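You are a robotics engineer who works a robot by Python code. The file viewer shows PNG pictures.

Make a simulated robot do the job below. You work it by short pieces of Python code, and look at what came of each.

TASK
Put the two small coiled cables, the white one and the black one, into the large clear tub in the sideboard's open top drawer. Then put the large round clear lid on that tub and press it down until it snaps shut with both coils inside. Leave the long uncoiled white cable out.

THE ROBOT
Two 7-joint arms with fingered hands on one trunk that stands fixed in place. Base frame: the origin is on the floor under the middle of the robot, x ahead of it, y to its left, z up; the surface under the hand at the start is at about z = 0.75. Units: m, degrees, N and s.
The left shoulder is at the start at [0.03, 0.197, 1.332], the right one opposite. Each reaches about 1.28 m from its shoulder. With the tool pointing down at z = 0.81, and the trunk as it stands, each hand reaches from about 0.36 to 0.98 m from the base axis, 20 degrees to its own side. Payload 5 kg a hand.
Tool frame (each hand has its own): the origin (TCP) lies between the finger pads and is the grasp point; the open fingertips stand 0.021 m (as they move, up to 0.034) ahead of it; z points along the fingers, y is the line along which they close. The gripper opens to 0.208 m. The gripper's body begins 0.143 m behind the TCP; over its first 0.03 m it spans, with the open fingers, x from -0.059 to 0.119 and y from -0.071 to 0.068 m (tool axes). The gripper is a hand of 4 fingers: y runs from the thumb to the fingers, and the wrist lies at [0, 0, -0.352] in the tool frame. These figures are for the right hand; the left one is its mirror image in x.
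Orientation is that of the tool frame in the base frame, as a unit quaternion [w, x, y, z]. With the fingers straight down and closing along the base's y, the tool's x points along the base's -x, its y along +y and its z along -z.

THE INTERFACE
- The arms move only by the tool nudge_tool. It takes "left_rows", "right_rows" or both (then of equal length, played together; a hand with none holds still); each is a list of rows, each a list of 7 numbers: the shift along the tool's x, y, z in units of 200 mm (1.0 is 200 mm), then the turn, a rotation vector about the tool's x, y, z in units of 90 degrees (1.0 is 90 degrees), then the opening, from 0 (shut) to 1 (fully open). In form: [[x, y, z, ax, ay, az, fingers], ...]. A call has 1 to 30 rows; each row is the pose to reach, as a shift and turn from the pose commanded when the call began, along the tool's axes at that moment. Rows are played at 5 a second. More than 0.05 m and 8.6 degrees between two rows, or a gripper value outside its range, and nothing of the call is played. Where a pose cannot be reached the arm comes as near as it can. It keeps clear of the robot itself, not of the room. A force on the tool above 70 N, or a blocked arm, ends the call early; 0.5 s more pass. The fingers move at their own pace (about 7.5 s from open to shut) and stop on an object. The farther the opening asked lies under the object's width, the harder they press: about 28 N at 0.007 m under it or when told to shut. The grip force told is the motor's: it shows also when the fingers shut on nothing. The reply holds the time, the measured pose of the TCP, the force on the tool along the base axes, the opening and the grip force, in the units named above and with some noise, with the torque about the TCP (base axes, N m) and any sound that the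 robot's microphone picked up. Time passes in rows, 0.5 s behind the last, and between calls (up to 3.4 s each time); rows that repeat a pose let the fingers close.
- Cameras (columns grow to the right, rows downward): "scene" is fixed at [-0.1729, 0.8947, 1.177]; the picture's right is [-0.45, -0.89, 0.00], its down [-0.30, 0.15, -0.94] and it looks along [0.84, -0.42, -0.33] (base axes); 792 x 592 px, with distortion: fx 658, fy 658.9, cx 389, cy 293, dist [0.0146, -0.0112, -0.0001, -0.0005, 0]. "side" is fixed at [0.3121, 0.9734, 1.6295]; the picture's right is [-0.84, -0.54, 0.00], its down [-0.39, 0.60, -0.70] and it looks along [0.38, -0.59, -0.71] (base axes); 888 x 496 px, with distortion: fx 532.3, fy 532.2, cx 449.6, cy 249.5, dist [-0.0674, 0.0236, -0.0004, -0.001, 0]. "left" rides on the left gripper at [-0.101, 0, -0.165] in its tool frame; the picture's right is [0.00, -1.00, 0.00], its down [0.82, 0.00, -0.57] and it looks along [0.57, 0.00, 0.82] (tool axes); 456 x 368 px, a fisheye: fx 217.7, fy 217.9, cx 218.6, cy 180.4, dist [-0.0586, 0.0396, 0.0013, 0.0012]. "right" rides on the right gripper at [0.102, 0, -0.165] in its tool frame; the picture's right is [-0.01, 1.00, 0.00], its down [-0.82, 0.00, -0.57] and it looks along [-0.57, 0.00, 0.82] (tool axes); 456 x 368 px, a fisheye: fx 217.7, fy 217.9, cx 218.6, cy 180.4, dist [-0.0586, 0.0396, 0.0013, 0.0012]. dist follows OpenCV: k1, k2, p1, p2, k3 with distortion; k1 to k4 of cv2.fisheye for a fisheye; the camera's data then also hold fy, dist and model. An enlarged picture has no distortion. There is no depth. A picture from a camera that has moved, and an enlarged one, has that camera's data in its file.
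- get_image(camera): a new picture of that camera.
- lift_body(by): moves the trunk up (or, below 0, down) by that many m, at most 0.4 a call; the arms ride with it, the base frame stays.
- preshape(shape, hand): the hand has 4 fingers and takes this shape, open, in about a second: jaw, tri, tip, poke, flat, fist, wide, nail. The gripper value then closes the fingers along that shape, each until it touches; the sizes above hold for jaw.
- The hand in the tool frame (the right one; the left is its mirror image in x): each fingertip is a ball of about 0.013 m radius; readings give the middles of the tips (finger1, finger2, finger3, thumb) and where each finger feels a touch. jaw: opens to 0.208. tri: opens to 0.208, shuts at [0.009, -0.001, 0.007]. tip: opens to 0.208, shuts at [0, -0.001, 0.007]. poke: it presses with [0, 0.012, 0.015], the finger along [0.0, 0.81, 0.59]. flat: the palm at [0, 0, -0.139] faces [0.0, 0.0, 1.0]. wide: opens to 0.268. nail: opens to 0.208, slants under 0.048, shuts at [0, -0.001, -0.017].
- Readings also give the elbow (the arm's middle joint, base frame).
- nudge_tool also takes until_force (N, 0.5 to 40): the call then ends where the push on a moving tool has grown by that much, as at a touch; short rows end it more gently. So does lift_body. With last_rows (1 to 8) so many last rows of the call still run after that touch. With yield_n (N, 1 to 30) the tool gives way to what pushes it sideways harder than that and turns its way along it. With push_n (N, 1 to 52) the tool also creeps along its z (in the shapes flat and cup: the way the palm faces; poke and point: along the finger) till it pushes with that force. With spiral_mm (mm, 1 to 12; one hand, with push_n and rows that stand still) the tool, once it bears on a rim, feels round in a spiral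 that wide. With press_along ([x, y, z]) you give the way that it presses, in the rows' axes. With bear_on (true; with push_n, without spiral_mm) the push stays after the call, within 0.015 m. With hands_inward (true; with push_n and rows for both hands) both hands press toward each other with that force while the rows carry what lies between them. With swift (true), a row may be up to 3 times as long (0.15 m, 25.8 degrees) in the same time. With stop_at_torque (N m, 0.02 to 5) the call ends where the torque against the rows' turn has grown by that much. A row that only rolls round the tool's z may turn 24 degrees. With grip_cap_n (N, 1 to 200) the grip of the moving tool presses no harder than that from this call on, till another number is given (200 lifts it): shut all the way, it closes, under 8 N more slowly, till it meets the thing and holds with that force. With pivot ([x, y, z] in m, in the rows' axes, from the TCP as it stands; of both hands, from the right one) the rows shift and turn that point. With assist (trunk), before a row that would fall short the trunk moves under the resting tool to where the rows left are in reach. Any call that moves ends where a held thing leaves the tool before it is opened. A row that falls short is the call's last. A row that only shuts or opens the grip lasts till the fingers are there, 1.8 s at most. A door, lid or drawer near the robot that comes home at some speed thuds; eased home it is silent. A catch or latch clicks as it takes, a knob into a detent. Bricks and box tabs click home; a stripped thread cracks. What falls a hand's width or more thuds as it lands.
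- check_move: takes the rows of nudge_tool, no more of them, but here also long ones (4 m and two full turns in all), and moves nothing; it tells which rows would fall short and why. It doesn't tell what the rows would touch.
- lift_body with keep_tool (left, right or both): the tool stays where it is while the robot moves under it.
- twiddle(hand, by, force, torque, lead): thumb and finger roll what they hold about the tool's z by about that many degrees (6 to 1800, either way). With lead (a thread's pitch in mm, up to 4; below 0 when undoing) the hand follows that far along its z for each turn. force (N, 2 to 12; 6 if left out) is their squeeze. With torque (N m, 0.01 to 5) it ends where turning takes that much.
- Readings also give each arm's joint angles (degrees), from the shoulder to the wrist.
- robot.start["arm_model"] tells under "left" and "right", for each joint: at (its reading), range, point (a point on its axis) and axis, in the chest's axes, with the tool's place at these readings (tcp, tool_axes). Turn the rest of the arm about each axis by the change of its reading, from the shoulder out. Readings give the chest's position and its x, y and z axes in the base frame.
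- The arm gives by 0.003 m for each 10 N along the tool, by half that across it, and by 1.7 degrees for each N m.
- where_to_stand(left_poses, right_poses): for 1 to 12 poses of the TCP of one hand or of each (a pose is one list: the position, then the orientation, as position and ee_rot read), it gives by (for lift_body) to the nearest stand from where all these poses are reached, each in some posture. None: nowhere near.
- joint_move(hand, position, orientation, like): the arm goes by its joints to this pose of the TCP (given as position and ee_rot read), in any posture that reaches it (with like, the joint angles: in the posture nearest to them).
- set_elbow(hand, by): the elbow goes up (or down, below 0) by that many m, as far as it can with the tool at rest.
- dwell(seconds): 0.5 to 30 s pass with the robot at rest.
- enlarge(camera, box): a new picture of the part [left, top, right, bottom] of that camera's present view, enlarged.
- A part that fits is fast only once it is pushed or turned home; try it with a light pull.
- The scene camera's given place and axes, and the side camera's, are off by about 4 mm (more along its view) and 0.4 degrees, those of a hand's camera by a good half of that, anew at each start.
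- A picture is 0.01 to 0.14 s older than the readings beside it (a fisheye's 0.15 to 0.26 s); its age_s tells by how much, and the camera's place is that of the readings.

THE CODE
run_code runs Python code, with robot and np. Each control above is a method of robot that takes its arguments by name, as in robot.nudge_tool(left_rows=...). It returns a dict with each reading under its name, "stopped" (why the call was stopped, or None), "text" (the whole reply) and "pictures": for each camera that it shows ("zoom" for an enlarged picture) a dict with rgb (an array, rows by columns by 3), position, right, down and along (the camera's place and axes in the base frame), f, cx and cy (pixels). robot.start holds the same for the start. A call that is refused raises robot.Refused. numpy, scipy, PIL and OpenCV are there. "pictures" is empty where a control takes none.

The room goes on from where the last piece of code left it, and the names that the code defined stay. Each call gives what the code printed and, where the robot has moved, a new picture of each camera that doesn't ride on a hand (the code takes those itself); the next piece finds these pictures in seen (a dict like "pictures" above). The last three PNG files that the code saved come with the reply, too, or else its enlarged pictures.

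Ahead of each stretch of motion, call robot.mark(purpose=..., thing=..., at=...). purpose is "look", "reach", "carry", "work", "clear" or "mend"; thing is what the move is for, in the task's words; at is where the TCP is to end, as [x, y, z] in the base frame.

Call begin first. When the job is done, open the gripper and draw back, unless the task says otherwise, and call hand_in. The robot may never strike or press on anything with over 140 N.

Request:
begin()

```text
The code runs in /workdir/runs/start0.
time: 0.0
left_position: [0.5789, 0.6972, 1.089]
left_ee_rot: [-0.001, 0.001, 1.0, -0.001]
left_ft_force: [0.1, -0.2, 0.4]
left_ft_torque: [-0.04, -0.04, 0.0]
left_gripper_width: 0.2078
left_finger_force: 0.1
left_shape: jaw
left_fingertips: [[-0.0371, 0.1167, 0.0082], [-0.0006, 0.1171, 0.0082], [0.0368, 0.117, 0.0071], [0.0003, -0.1199, 0.0066]]
left_joint angles: [26.4, 29.2, -17.3, 83.3, -8.2, 55.5, 53.3]
left_elbow: [0.2665, 0.4564, 1.6613]
right_position: [0.7508, 0.0601, 1.033]
right_ee_rot: [-0.001, 0.001, 1.0, -0.001]
right_ft_force: [1.6, 0.1, 0.1]
right_ft_torque: [0.0, 0.05, 0.01]
right_gripper_width: 0.2078
right_finger_force: 0.1
right_shape: jaw
right_fingertips: [[0.0371, 0.1159, 0.0086], [0.0007, 0.1152, 0.0094], [-0.0367, 0.1158, 0.0097], [0.0005, -0.1186, 0.006]]
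right_joint angles: [-20.3, 54.4, -0.6, 79.9, -22.6, 54.8, -55.5]
right_elbow: [0.4213, -0.1479, 1.6099]
trunk travel left (down, up): [-0.184, 0.306]
chest position: [0.0071, 0.0031, 1.3312]
chest axes: [[1.0, -0.0002, -0.0042], [0.0002, 1.0, -0.0025], [0.0042, 0.0025, 1.0]]
at 0 s; pictures: scene, side
```

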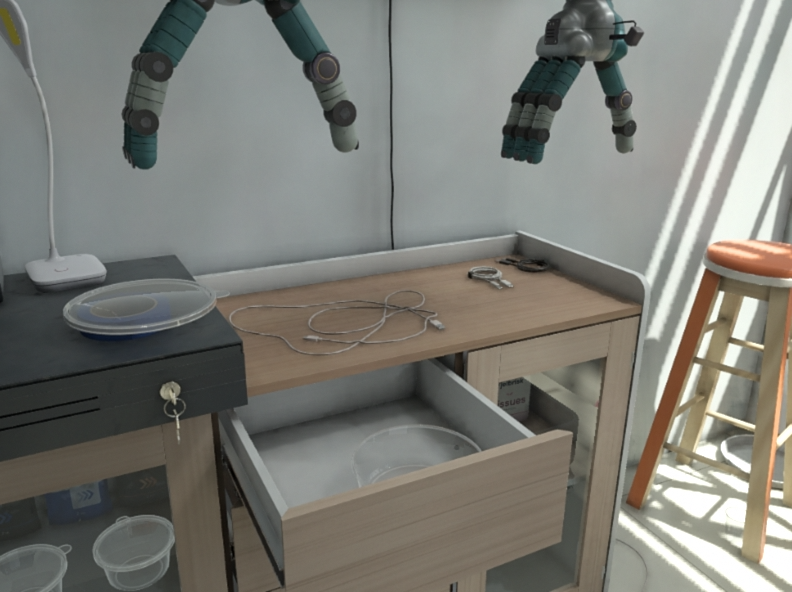

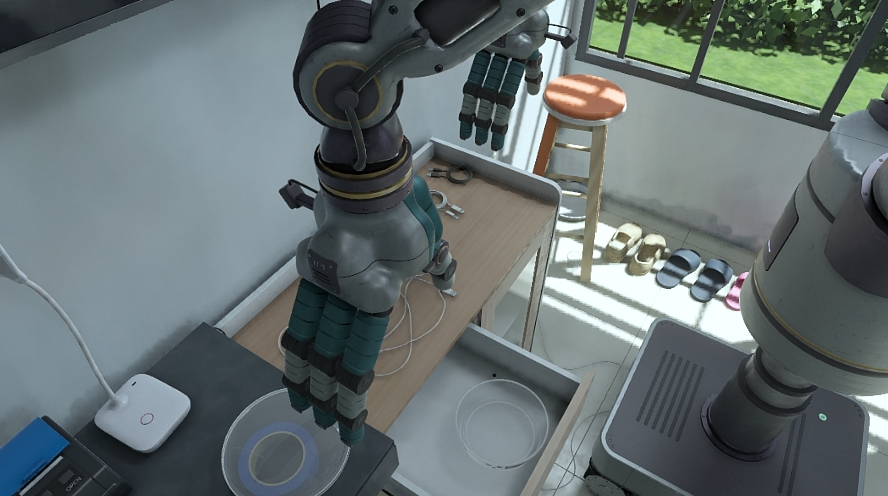

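```python
from PIL import Image
import cv2, json
print(robot.start.keys())
print(robot.start['arm_model'])
def save(p,name,s=1):
    im=Image.fromarray(np.asarray(p['rgb']).astype(np.uint8))
    if s!=1: im=im.resize((int(im.width*s),int(im.height*s)),Image.LANCZOS)
    im.save(name)
L0=robot.get_image(camera='left')['pictures']['left']
R0=robot.get_image(camera='right')['pictures']['right']
print({k:v for k,v in L0.items() if k!='rgb'})
print({k:v for k,v in R0.items() if k!='rgb'})
save(L0,'L0.png',2);save(R0,'R0.png',2)
S0=robot.start['pictures']['scene'];D0=robot.start['pictures']['side']
print({k:v for k,v in S0.items() if k!='rgb'})
print({k:v for k,v in D0.items() if k!='rgb'})
```

```text
dict_keys(['stopped', 'text', 'time', 'left_position', 'left_ee_rot', 'left_ft_force', 'left_ft_torque', 'left_gripper_width', 'left_finger_force', 'left_shape', 'left_fingertips', 'left_joint angles', 'left_elbow', 'right_position', 'right_ee_rot', 'right_ft_force', 'right_ft_torque', 'right_gripper_width', 'right_finger_force', 'right_shape', 'right_fingertips', 'right_joint angles', 'right_elbow', 'trunk travel left (down, up)', 'chest position', 'chest axes', 'pictures', 'arm_model'])
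{'left': {'at': [26.37, 29.19, -17.25, 83.29, -8.17, 55.47, 53.25], 'range': [[-129.0, 129.0], [-84.0, 118.0], [-147.0, 147.0], [2.0, 147.0], [-164.0, 164.0], [-115.0, 115.0], [-172.0, 172.0]], 'point': [[0.0251, 0.1329, -0.165], [0.0244, 0.1935, 0.0023], [0.0867, 0.2654, 0.1098], [0.2586, 0.4521, 0.3325], [0.368, 0.5413, 0.2887], [0.5675, 0.6899, 0.1205], [0.568, 0.6902, 0.0505]], 'axis': [[-0.0039, 0.3405, 0.9402], [-0.4429, 0.8424, -0.3069], [-0.4338, -0.501, -0.7489], [-0.6557, 0.7456, -0.1189], [-0.6644, -0.495, 0.56], [-0.5981, 0.8014, -0.0012], [-0.0074, -0.004, 1.0]], 'slides': [False, False, False, False, False, False, False], 'tcp': [0.5701, 0.6913, -0.2316], 'tool_axes': [[-1.0, 0.0002, -0.0074], [0.0002, 1.0, 0.004], [0.0074, 0.004, -1.0]]}, 'right': {'at': [-20.28, 54.37, -0.62, 79.87, -22.61, 54.8, -55.53], 'range': [[-129.0, 129.0], [-84.0, 118.0], [-147.0, 147.0], [2.0, 147.0], [-164.0, 164.0], [-115.0, 115.0], [-172.0, 172.0]], 'point': [[0.0251, -0.1388, -0.1657], [0.0245, -0.2002, 0.0013], [0.1335, -0.1912, 0.0942], [0.4117, -0.1501, 0.281], [0.5356, -0.0853, 0.2332], [0.7392, 0.0542, 0.0622], [0.7397, 0.0545, -0.0078]], 'axis': [[0.0039, 0.3453, -0.9385], [-0.3479, 0.8803, 0.3224], [0.7597, 0.0632, 0.6472], [-0.342, 0.8853, 0.315], [0.678, 0.4646, -0.5697], [-0.5658, 0.8245, -0.001], [0.0074, 0.0039, -1.0]], 'slides': [False, False, False, False, False, False, False], 'tcp': [0.7418, 0.0556, -0.29], 'tool_axes': [[-1.0, 0.0002, -0.0074], [0.0002, 1.0, 0.0039], [0.0074, 0.0039, -1.0]]}}
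{'position': array([0.6811, 0.6966, 1.2535]), 'right': array([ 0.005 , -1.    ,  0.0017]), 'down': array([-0.8193, -0.003 ,  0.5734]), 'along': array([-0.5734, -0.0043, -0.8193]), 'f': 217.7, 'cx': 218.6, 'cy': 180.4, 'fy': 217.9, 'dist': array([-0.0586,  0.0396,  0.0013,  0.0012]), 'model': 'fisheye', 'age_s': 0.239}
{'position': array([0.6482, 0.0612, 1.1967]), 'right': array([ 0.0045,  1.    , -0.0029]), 'down': array([ 0.8212, -0.0021,  0.5707]), 'along': array([ 0.5706, -0.0049, -0.8212]), 'f': 217.7, 'cx': 218.6, 'cy': 180.4, 'fy': 217.9, 'dist': array([-0.0586,  0.0396,  0.0013,  0.0012]), 'model': 'fisheye', 'age_s': 0.159}
{'position': array([-0.1729,  0.8947,  1.177 ]), 'right': array([-0.4473, -0.8944,  0.    ]), 'down': array([-0.2996,  0.1498, -0.9422]), 'along': array([ 0.8427, -0.4215, -0.3349]), 'f': 658.0, 'cx': 389.0, 'cy': 293.0, 'fy': 658.9, 'dist': array([ 0.0146, -0.0112, -0.0001, -0.0005,  0.    ]), 'model': 'radial', 'age_s': 0.118}
{'position': array([0.3121, 0.9734, 1.6295]), 'right': array([-0.842 , -0.5395,  0.    ]), 'down': array([-0.3856,  0.6019, -0.6993]), 'along': array([ 0.3772, -0.5888, -0.7148]), 'f': 532.3, 'cx': 449.6, 'cy': 249.5, 'fy': 532.2, 'dist': array([-0.0674,  0.0236, -0.0004, -0.001 ,  0.    ]), 'model': 'radial', 'age_s': 0.11}
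at 0 s; pictures: L0.png, R0.png
```

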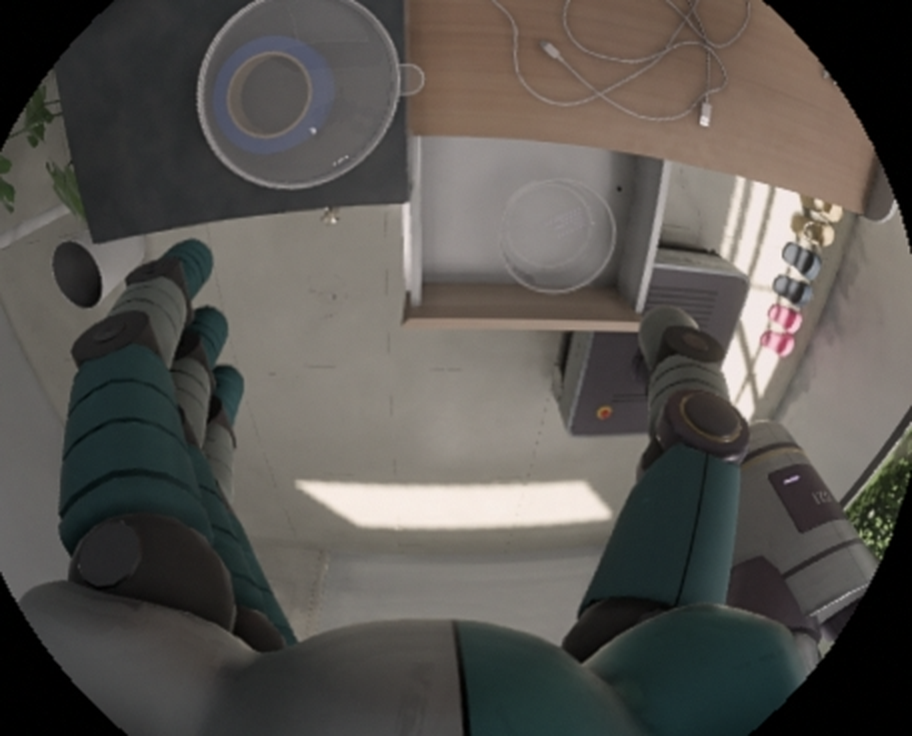

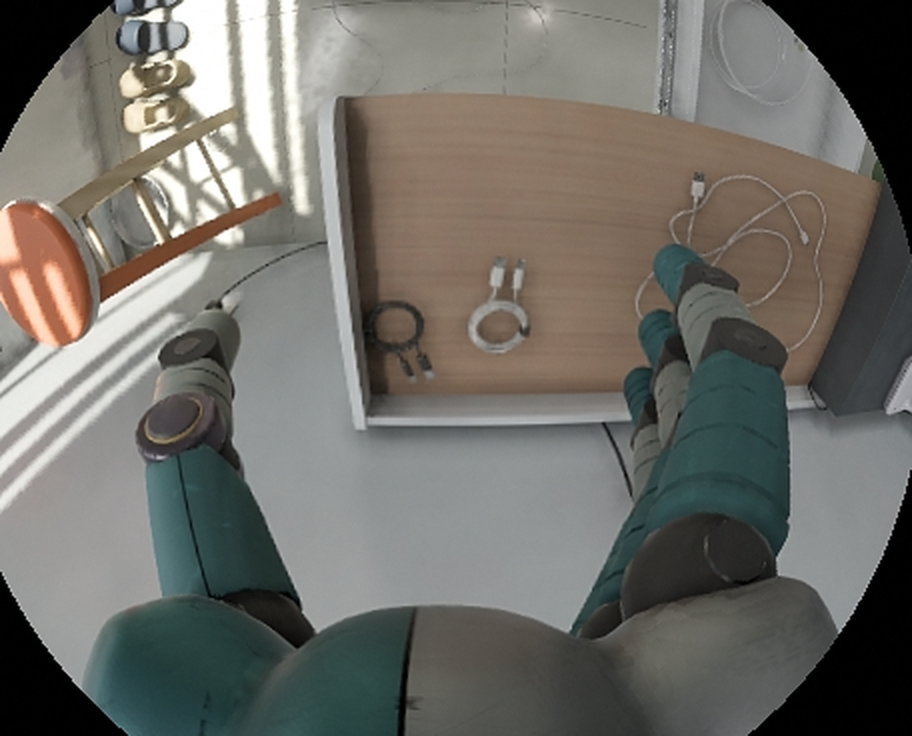

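```python
def zoom(cam,box,name=None):
    p=robot.enlarge(camera=cam,box=box)['pictures']['zoom']
    if name: save(p,name)
    return p
Zs_c=zoom('scene',[450,225,590,315],'a.png')
Zd_c=zoom('side',[405,145,505,230],'b.png')
Zr_c=zoom('right',[160,110,290,215],'c.png')
for p in (Zs_c,Zd_c,Zr_c): print(p['rgb'].shape,{k:v for k,v in p.items() if k!='rgb'})
```

```text
(588, 792, 3) {'position': array([-0.1729,  0.8947,  1.177 ]), 'right': array([-0.4473, -0.8944,  0.    ]), 'down': array([-0.2996,  0.1498, -0.9422]), 'along': array([ 0.8427, -0.4215, -0.3349]), 'f': 3727.7, 'cx': -345.7, 'cy': 423.8, 'age_s': 0.118}
(498, 888, 3) {'position': array([0.3121, 0.9734, 1.6295]), 'right': array([-0.842 , -0.5395,  0.    ]), 'down': array([-0.3856,  0.6019, -0.6993]), 'along': array([ 0.3772, -0.5888, -0.7148]), 'f': 3109.0, 'cx': 412.0, 'cy': 612.2, 'age_s': 0.11}
(456, 456, 3) {'position': array([0.6482, 0.0612, 1.1967]), 'right': array([ 0.0045,  1.    , -0.0029]), 'down': array([ 0.8212, -0.0021,  0.5707]), 'along': array([ 0.5706, -0.0049, -0.8212]), 'f': 704.8, 'cx': 203.6, 'cy': 293.0, 'age_s': 0.159}
at 0 s; pictures: a.png, b.png, c.png
```

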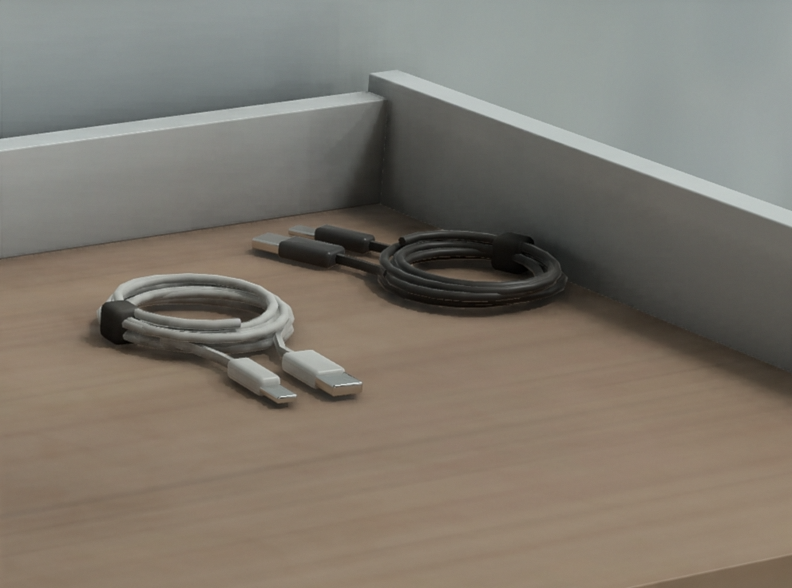

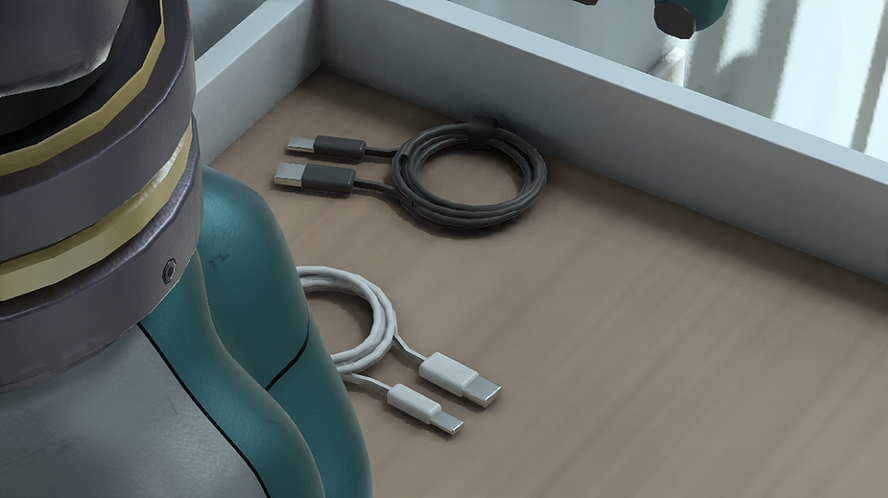

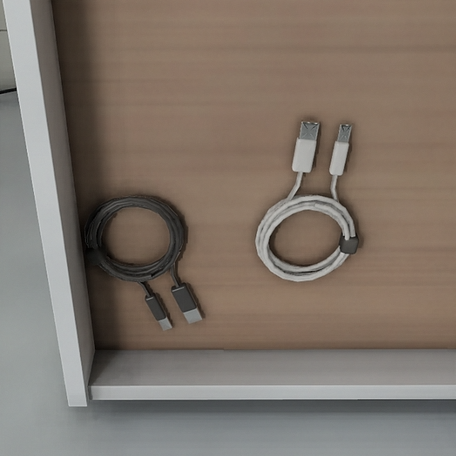

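```python
Zs_l=zoom('scene',[50,245,250,375],'a.png')
Zd_l=zoom('side',[205,370,405,496],'b.png')
Zl_l=zoom('left',[80,0,230,120]);save(Zl_l,'c.png',2)
for p in (Zs_l,Zd_l,Zl_l): print(p['rgb'].shape,{k:v for k,v in p.items() if k!='rgb'})
```

```text
(588, 792, 3) {'position': array([-0.1729,  0.8947,  1.177 ]), 'right': array([-0.4473, -0.8944,  0.    ]), 'down': array([-0.2996,  0.1498, -0.9422]), 'along': array([ 0.8427, -0.4215, -0.3349]), 'f': 2620.8, 'cx': 1344.8, 'cy': 226.2, 'age_s': 0.118}
(498, 888, 3) {'position': array([0.3121, 0.9734, 1.6295]), 'right': array([-0.842 , -0.5395,  0.    ]), 'down': array([-0.3856,  0.6019, -0.6993]), 'along': array([ 0.3772, -0.5888, -0.7148]), 'f': 2010.6, 'cx': 1001.7, 'cy': -457.0, 'age_s': 0.11}
(456, 456, 3) {'position': array([0.6811, 0.6966, 1.2535]), 'right': array([ 0.005 , -1.    ,  0.0017]), 'down': array([-0.8193, -0.003 ,  0.5734]), 'along': array([-0.5734, -0.0043, -0.8193]), 'f': 395.5, 'cx': 427.4, 'cy': 562.5, 'age_s': 0.239}
at 0 s; pictures: a.png, b.png, c.png
```

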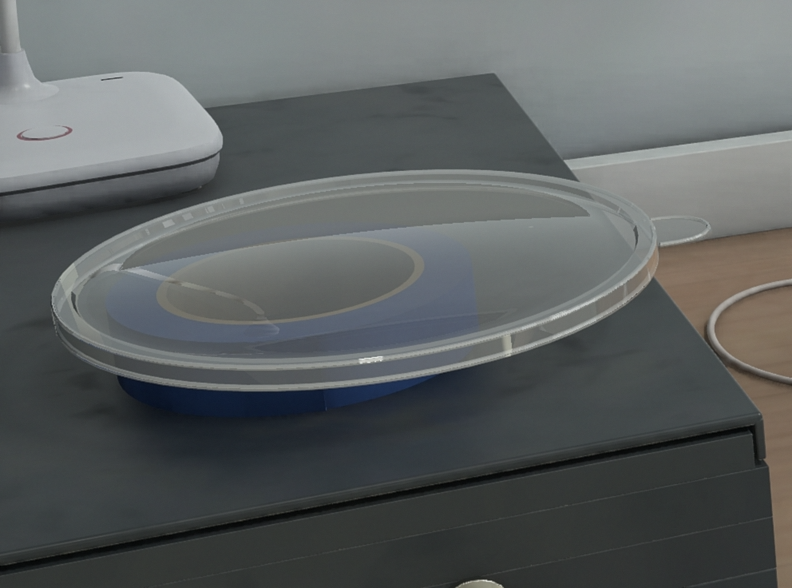

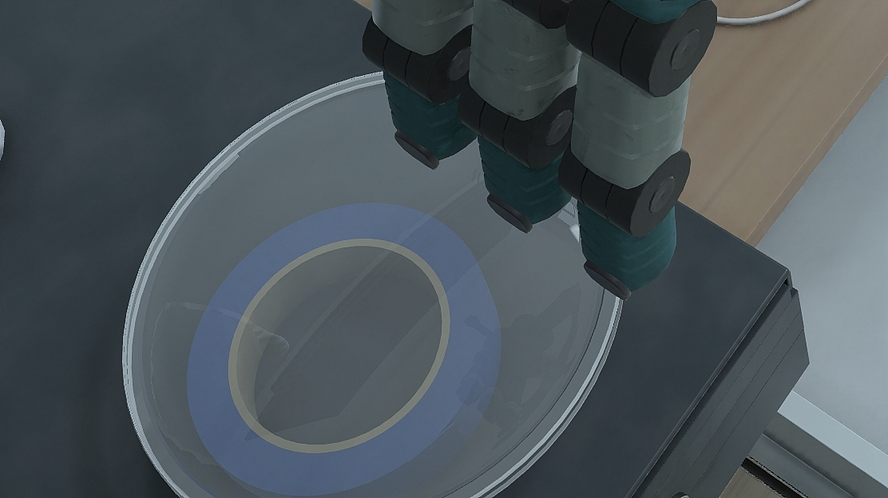

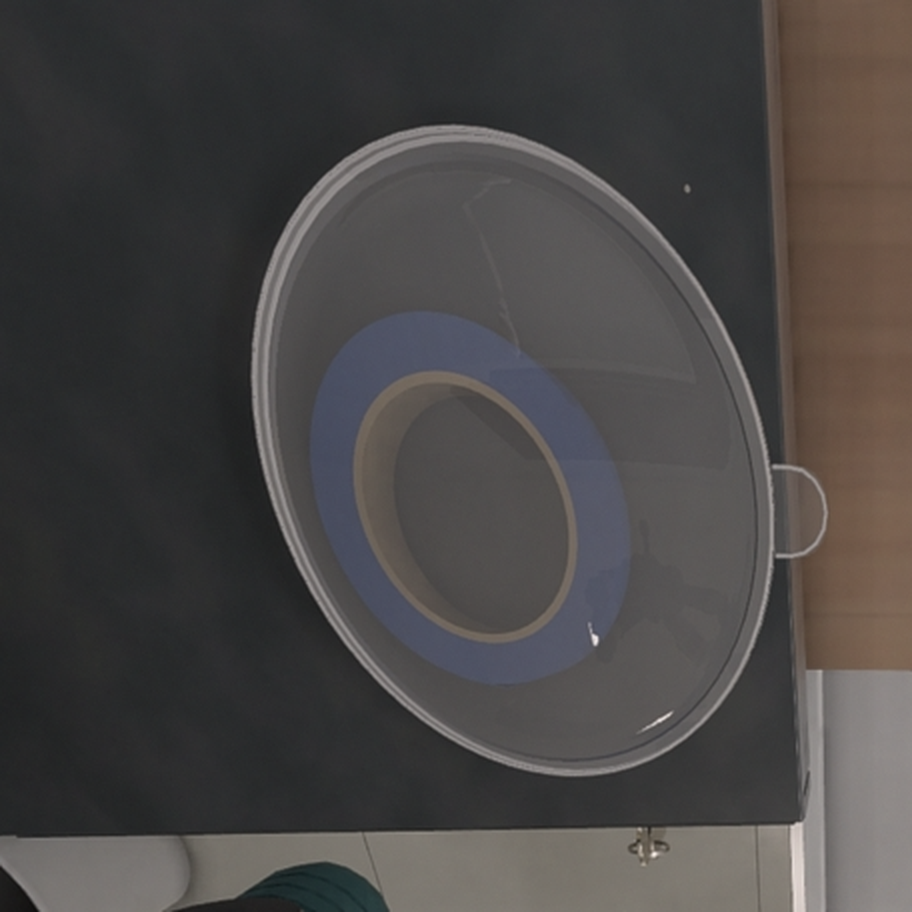

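```python
Zs_t=zoom('scene',[335,395,505,515],'a.png')
Zd_t=zoom('side',[420,355,590,490],'b.png')
Zl_t=zoom('left',[235,70,330,165]);save(Zl_t,'c.png',2)
for p in (Zs_t,Zd_t,Zl_t): print(p['rgb'].shape,{k:v for k,v in p.items() if k!='rgb'})
```

```text
(588, 792, 3) {'position': array([-0.1729,  0.8947,  1.177 ]), 'right': array([-0.4473, -0.8944,  0.    ]), 'down': array([-0.2996,  0.1498, -0.9422]), 'along': array([ 0.8427, -0.4215, -0.3349]), 'f': 3065.9, 'cx': 251.5, 'cy': -459.2, 'age_s': 0.118}
(498, 888, 3) {'position': array([0.3121, 0.9734, 1.6295]), 'right': array([-0.842 , -0.5395,  0.    ]), 'down': array([-0.3856,  0.6019, -0.6993]), 'along': array([ 0.3772, -0.5888, -0.7148]), 'f': 1905.2, 'cx': 241.2, 'cy': -379.0, 'age_s': 0.11}
(456, 456, 3) {'position': array([0.6811, 0.6966, 1.2535]), 'right': array([ 0.005 , -1.    ,  0.0017]), 'down': array([-0.8193, -0.003 ,  0.5734]), 'along': array([-0.5734, -0.0043, -0.8193]), 'f': 805.3, 'cx': -61.3, 'cy': 512.3, 'age_s': 0.239}
at 0 s; pictures: a.png, b.png, c.png
```

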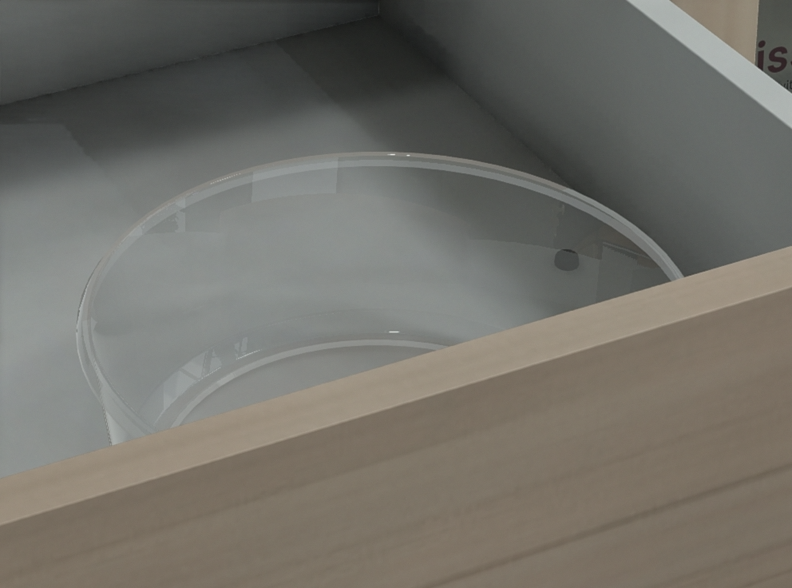

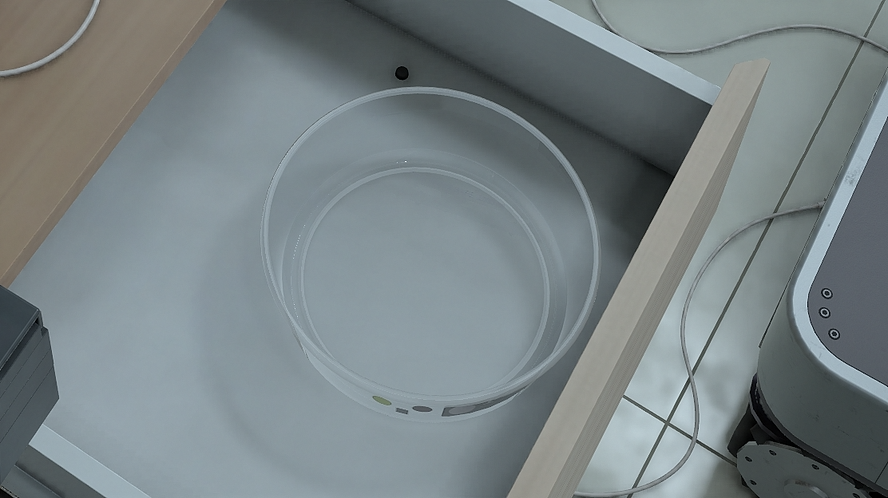

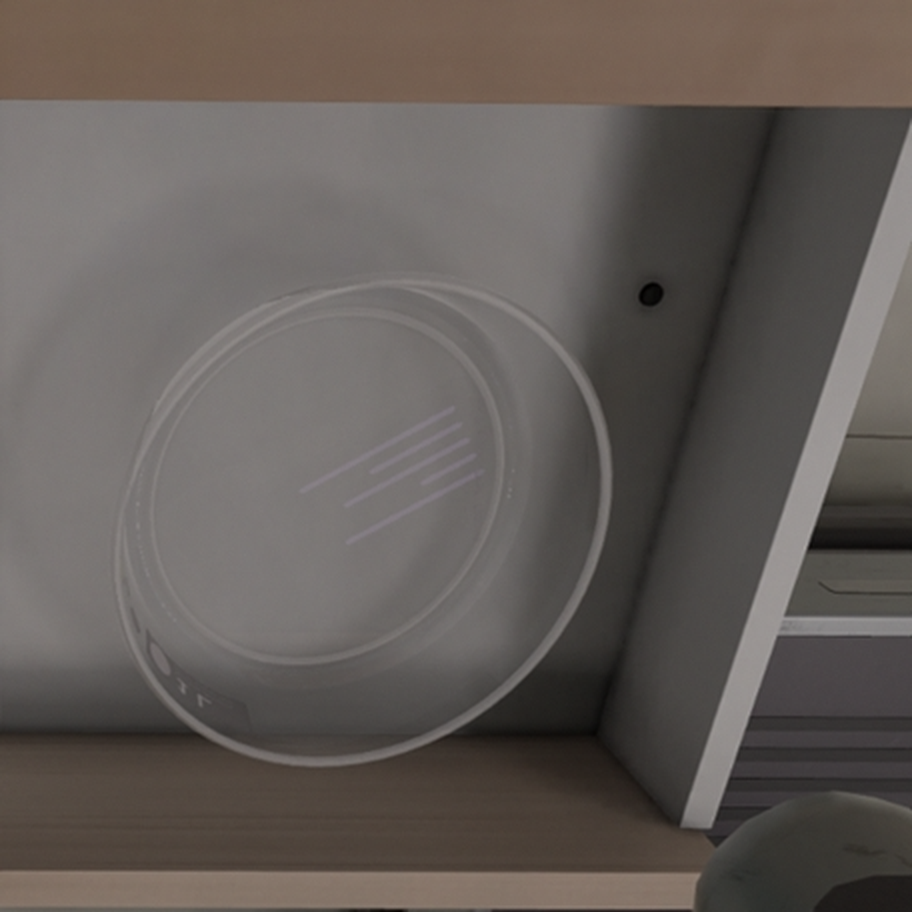

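```python
from scipy.spatial.transform import Rotation as Rot
from scipy.optimize import least_squares
np.set_printoptions(precision=4,suppress=True,linewidth=150)
def Kof(p): return np.array([[p['f'],0,p['cx']],[0,p.get('fy',p['f']),p['cy']],[0,0,1.]])
def Rof(p):
    M=np.array([p['right'],p['down'],p['along']]).T
    U,S,Vt=np.linalg.svd(M); return U@Vt
def ray(p,uv):
    uv=np.array(uv,float).reshape(-1,1,2)
    m=p.get('model')
    if m=='fisheye': n=cv2.fisheye.undistortPoints(uv,Kof(p),np.array(p['dist'],float))
    elif m=='radial': n=cv2.undistortPoints(uv,Kof(p),np.array(p['dist'],float))
    else: n=cv2.undistortPoints(uv,Kof(p),None)
    n=n.reshape(-1,2); d=np.c_[n,np.ones(len(n))]@Rof(p).T
    d/=np.linalg.norm(d,axis=1)[:,None]
    return d[0] if len(d)==1 else d
def proj(p,X):
    X=np.array(X,float).reshape(-1,3); c=(X-p['position'])@Rof(p)
    m=p.get('model'); K=Kof(p)
    if m=='fisheye':
        r=np.hypot(c[:,0],c[:,1]); th=np.arctan2(r,c[:,2]); k=p['dist']
        td=th*(1+k[0]*th**2+k[1]*th**4+k[2]*th**6+k[3]*th**8)
        uv=np.c_[K[0,0]*td*c[:,0]/r+K[0,2],K[1,1]*td*c[:,1]/r+K[1,2]]
    else:
        uv=cv2.projectPoints(c.reshape(-1,1,3),np.zeros(3),np.zeros(3),K,np.array(p['dist'],float) if m=='radial' else None)[0].reshape(-1,2)
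    return uv[0] if len(uv)==1 else uv
def onz(p,uv,z):
    d=np.atleast_2d(ray(p,uv)); t=(z-p['position'][2])/d[:,2]; X=p['position']+d*t[:,None]
    return X[0] if len(X)==1 else X
def tri(obs):
    A=np.zeros((3,3));b=np.zeros(3)
    ds=[]
    for p,uv in obs:
        d=ray(p,uv);M=np.eye(3)-np.outer(d,d);A+=M;b+=M@p['position'];ds.append(M)
    X=np.linalg.solve(A,b)
    return X,np.array([np.linalg.norm(M@(X-p['position'])) for M,(p,uv) in zip(ds,obs)])
feat={
'wUSBA_tip':[(Zs_c,(347,386)),(Zd_c,(492,393)),(Zr_c,(310,122))],
'wC_tip':[(Zs_c,(287,398)),(Zd_c,(457,425)),(Zr_c,(346,124))],
'bUSBA_tip':[(Zs_c,(261,236)),(Zd_c,(279,170)),(Zr_c,(196,321))],
'bC_tip':[(Zs_c,(294,228)),(Zd_c,(290,142)),(Zr_c,(168,328))],
'corner_in':[(Zs_c,(381,203)),(Zd_c,(322,67)),(Zr_c,(96,349))],
'dot':[(Zs_t,(567,260)),(Zd_t,(402,73)),(Zl_t,(325.3,146.8))],
'cash_corner':[(Zs_l,(761,414)),(Zd_l,(788,269)),(Zl_l,(399.5,410))],
'drawer_in_corner_floor':[(Zd_t,(672,177)),(Zl_t,(299,366.5))],
}
for k,o in feat.items(): print(k,*tri(o))
```

```text
wUSBA_tip [0.8171 0.1281 0.7554] [0.0018 0.003  0.002 ]
wC_tip [0.8193 0.1519 0.7541] [0.0018 0.0028 0.0018]
bUSBA_tip [0.9773 0.0519 0.7573] [0.0017 0.0024 0.0023]
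bC_tip [0.9861 0.0297 0.7552] [0.0017 0.0022 0.0021]
corner_in [ 1.0088 -0.0299  0.7524] [0.002  0.0026 0.0028]
dot [0.5616 0.4092 0.6142] [0.0015 0.0031 0.0017]
cash_corner [0.5788 0.7215 0.848 ] [0.0007 0.0028 0.0023]
drawer_in_corner_floor [0.3933 0.3893 0.626 ] [0.0003 0.0003]
at 0 s; pictures: none, as the robot has not moved
```

```python
def fitcirc(P):
    A=np.c_[2*P[:,0],2*P[:,1],np.ones(len(P))];b=(P[:,:2]**2).sum(1)
    s=np.linalg.lstsq(A,b,rcond=None)[0];r=np.sqrt(s[2]+s[0]**2+s[1]**2)
    return s[:2],r,np.std(np.hypot(P[:,0]-s[0],P[:,1]-s[1]))
tub_d=[(261,235),(272,182),(300,137),(350,100),(420,86),(480,97),(540,132),(582,183),(601,255),(590,310),(555,360),(500,393),(440,401)]
tub_l=np.array([(114,570),(150,410),(230,322),(400,273),(520,305),(590,390),(612,480),(580,605),(500,697),(400,755),(320,767),(220,745),(140,668)])/2
tub_s=[(76,330),(100,262),(160,206),(260,167),(390,151),(500,164),(600,201),(660,246),(684,276)]
for z in (0.66,0.67,0.68,0.69,0.70):
    print(z,[fitcirc(onz(p,uv,z)) for p,uv in ((Zd_t,tub_d),(Zl_t,tub_l),(Zs_t,tub_s))])
lid_l=np.array([(251,380),(275,245),(350,157),(455,124),(560,153),(660,230),(735,345),(774,500),(755,650),(680,742),(575,776),(460,748),(360,662),(280,520)])/2
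lid_d=[(123,350),(140,270),(190,188),(270,115),(380,71),(135,430),(170,490),(620,320),(580,410),(500,493)]
lid_s=[(52,305),(80,260),(160,216),(300,180),(440,169),(560,180),(630,205),(657,240),(625,289),(510,334),(370,360),(240,367),(120,356),(70,334)]
for z in (0.86,0.87,0.88,0.89):
    print(z,[fitcirc(onz(p,uv,z)) for p,uv in ((Zd_l,lid_d),(Zl_l,lid_l),(Zs_l,lid_s))])
Z1=zoom('scene',[55,285,135,345],'a.png')
Z2=zoom('scene',[160,270,240,330],'b.png')
Z3=zoom('right',[335,0,425,70]);save(Z3,'c.png',2)
```

```text
0.66 [(array([0.4868, 0.5108]), np.float64(0.09090699097982324), np.float64(0.0004661024577647571)), (array([0.4863, 0.5166]), np.float64(0.09211370614467947), np.float64(0.0012377931493031766)), (array([0.5012, 0.5116]), np.float64(0.09178254248422554), np.float64(0.0006200470188859753))]
0.67 [(array([0.485 , 0.5156]), np.float64(0.08996932217136734), np.float64(0.0004612947996134926)), (array([0.4896, 0.5196]), np.float64(0.0905616639181464), np.float64(0.0012169373253890596)), (array([0.4882, 0.519 ]), np.float64(0.09000725152708318), np.float64(0.000608053846373682))]
0.68 [(array([0.4832, 0.5204]), np.float64(0.08903165336291265), np.float64(0.0004564871414622236)), (array([0.4928, 0.5227]), np.float64(0.08900962169161297), np.float64(0.0011960815014749463)), (array([0.4751, 0.5264]), np.float64(0.08823196056994143), np.float64(0.0005960606738613883))]
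0.69 [(array([0.4814, 0.5252]), np.float64(0.08809398455445354), np.float64(0.00045167948331096)), (array([0.4961, 0.5257]), np.float64(0.08745757946508201), np.float64(0.001175225677560815)), (array([0.4621, 0.5338]), np.float64(0.08645666961279934), np.float64(0.000584067501349138))]
0.7 [(array([0.4796, 0.5299]), np.float64(0.08715631574599877), np.float64(0.0004468718251596951)), (array([0.4994, 0.5287]), np.float64(0.08590553723855009), np.float64(0.0011543698536467027)), (array([0.449 , 0.5413]), np.float64(0.08468137865565724), np.float64(0.0005720743288368087))]
0.86 [(array([0.7025, 0.8162]), np.float64(0.09708840926006106), np.float64(0.0003637429631675141)), (array([0.7003, 0.8256]), np.float64(0.09817470891597671), np.float64(0.0005412242590422465)), (array([0.7475, 0.8171]), np.float64(0.09951881480029988), np.float64(0.0017304407860035168))]
0.87 [(array([0.6974, 0.8182]), np.float64(0.09582670153738461), np.float64(0.00035901595909775246)), (array([0.6998, 0.8223]), np.float64(0.0956797989054053), np.float64(0.000527470148266075)), (array([0.7184, 0.8196]), np.float64(0.09637942001164494), np.float64(0.0016758527485901842))]
0.88 [(array([0.6923, 0.8203]), np.float64(0.09456499381470854), np.float64(0.000354288955028009)), (array([0.6993, 0.8191]), np.float64(0.09318488889482836), np.float64(0.0005137160374898918)), (array([0.6894, 0.822 ]), np.float64(0.09324002522298752), np.float64(0.0016212647111768076))]
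0.89 [(array([0.6873, 0.8223]), np.float64(0.09330328609202808), np.float64(0.00034956195095822934)), (array([0.6989, 0.8158]), np.float64(0.09068997888425949), np.float64(0.0004999619267137468)), (array([0.6604, 0.8245]), np.float64(0.0901006304343397), np.float64(0.0015666766737634588))]
at 0 s; pictures: a.png, b.png, c.png
```

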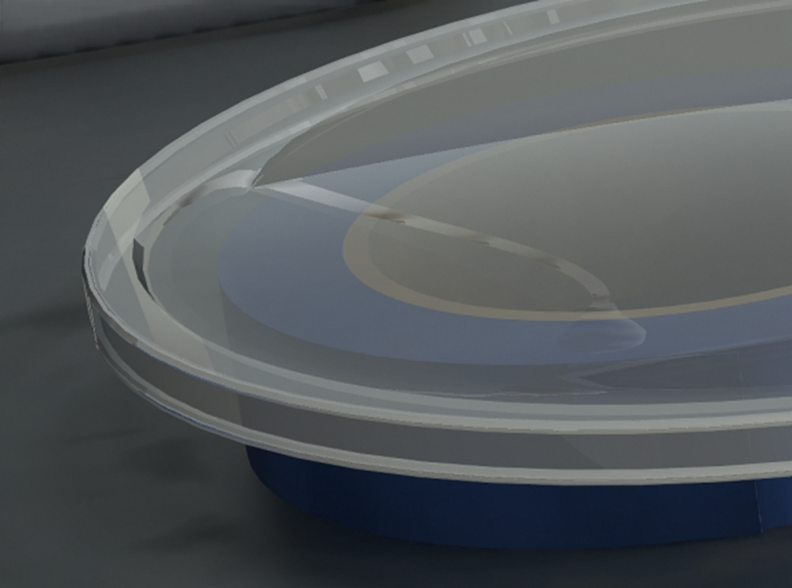

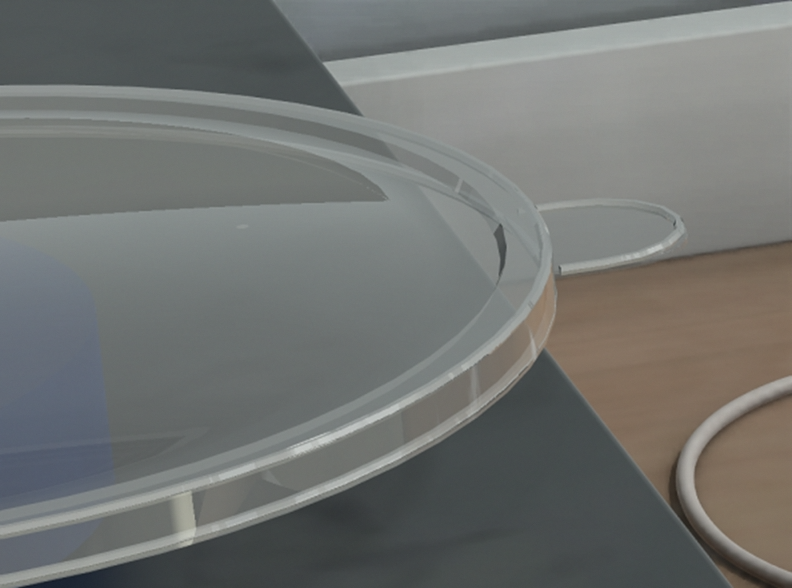

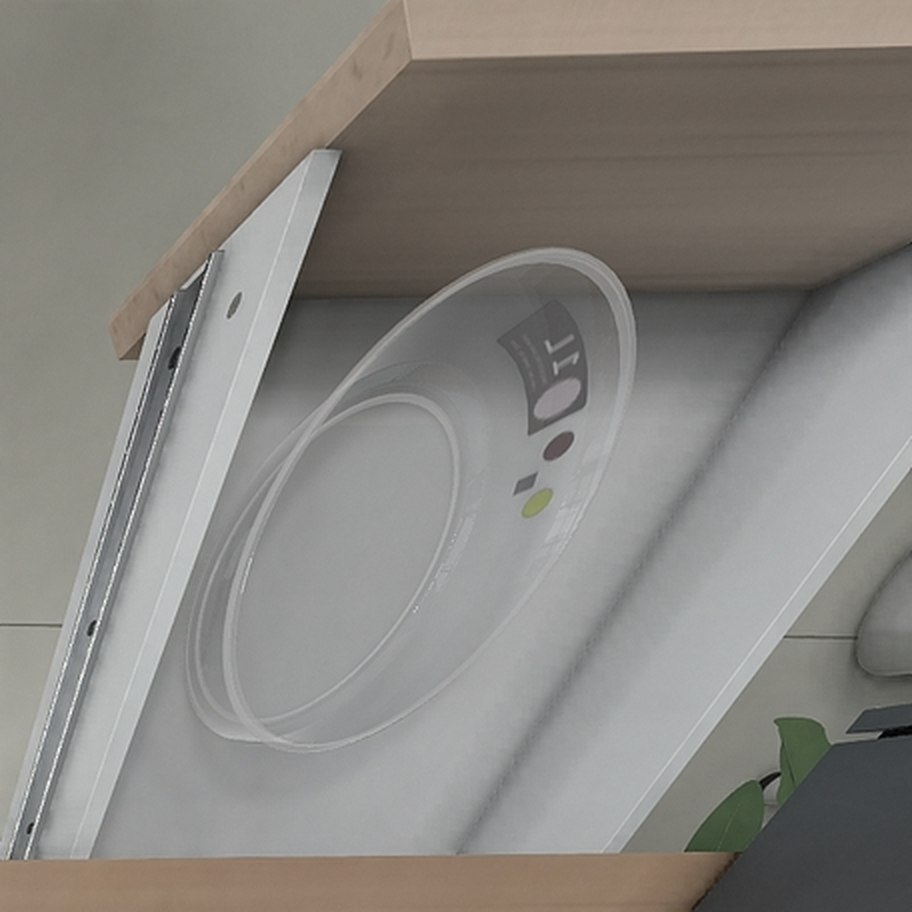

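```python
def topview(p,x0,x1,y0,y1,z,s=4000,grid=0.02,name=None):
    H=int((x1-x0)*s);W=int((y1-y0)*s)
    xs=x1-(np.arange(H)+.5)/s; ys=y1-(np.arange(W)+.5)/s
    X,Y=np.meshgrid(xs,ys,indexing='ij')
    uv=proj(p,np.c_[X.ravel(),Y.ravel(),np.full(X.size,z)]).reshape(H,W,2).astype(np.float32)
    im=cv2.remap(np.asarray(p['rgb']).astype(np.uint8),uv[...,0],uv[...,1],cv2.INTER_CUBIC)
    ov=im.copy()
    for x in np.arange(np.ceil(x0/grid)*grid,x1,grid):
        r=int((x1-x)*s);cv2.line(ov,(0,r),(W,r),(255,255,0),1)
    for y in np.arange(np.ceil(y0/grid)*grid,y1,grid):
        c=int((y1-y)*s);cv2.line(ov,(c,0),(c,H),(255,255,0),1)
    im=cv2.addWeighted(im,0.75,ov,0.25,0)
    for x in np.arange(np.ceil(x0/grid)*grid,x1,grid):
        cv2.putText(im,'%.2f'%x,(2,int((x1-x)*s)-2),0,0.4,(255,255,0),1)
    for y in np.arange(np.ceil(y0/grid)*grid,y1,grid):
        cv2.putText(im,'%.2f'%y,(int((y1-y)*s)+2,12),0,0.4,(255,255,0),1)
    if name: Image.fromarray(im).save(name)
    return im
Zr_b=zoom('right',[168,140,228,200]);Zr_w=zoom('right',[218,122,280,184])
topview(Zr_b,0.86,1.02,-0.06,0.10,0.758,5000,name='a.png')
topview(Zr_w,0.80,0.96,0.04,0.20,0.758,5000,name='b.png')
Zd_dr=zoom('side',[340,300,640,496],'c.png')
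```

```text
at 0 s; pictures: a.png, b.png, c.png
```

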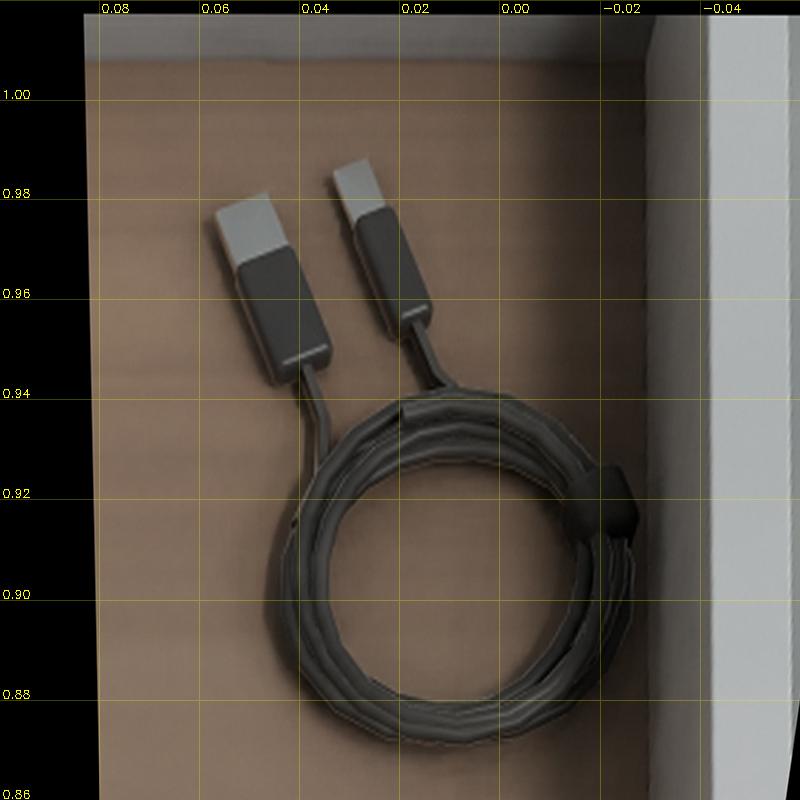

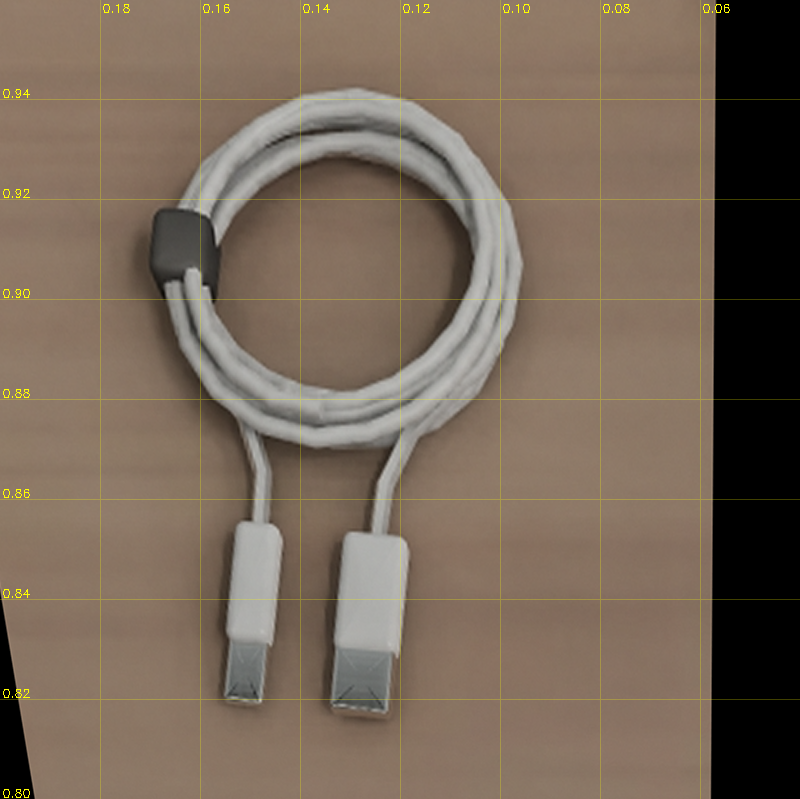

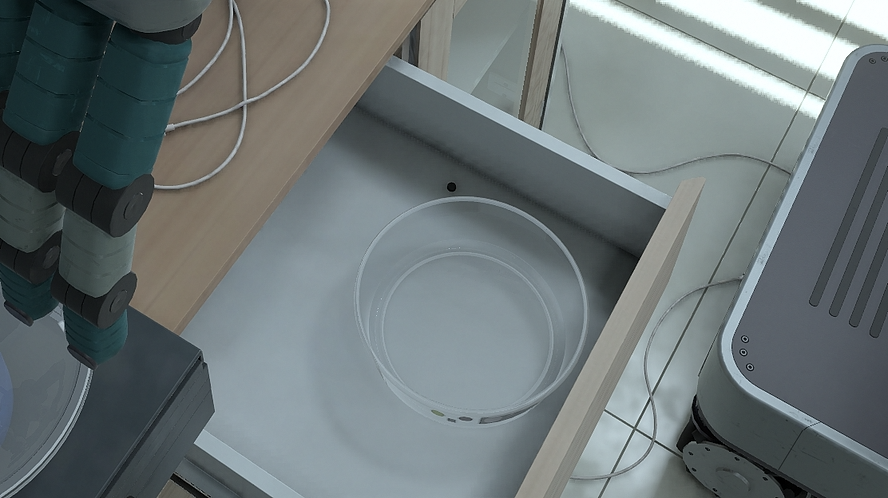

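```python
Zs_dr=zoom('scene',[200,320,600,592],'a.png')
Zl_dr=zoom('left',[190,55,345,180]);save(Zl_dr,'b.png',2)
Zs_h=zoom('scene',[100,0,380,190],'c.png')
```

```text
at 0 s; pictures: a.png, b.png, c.png
```

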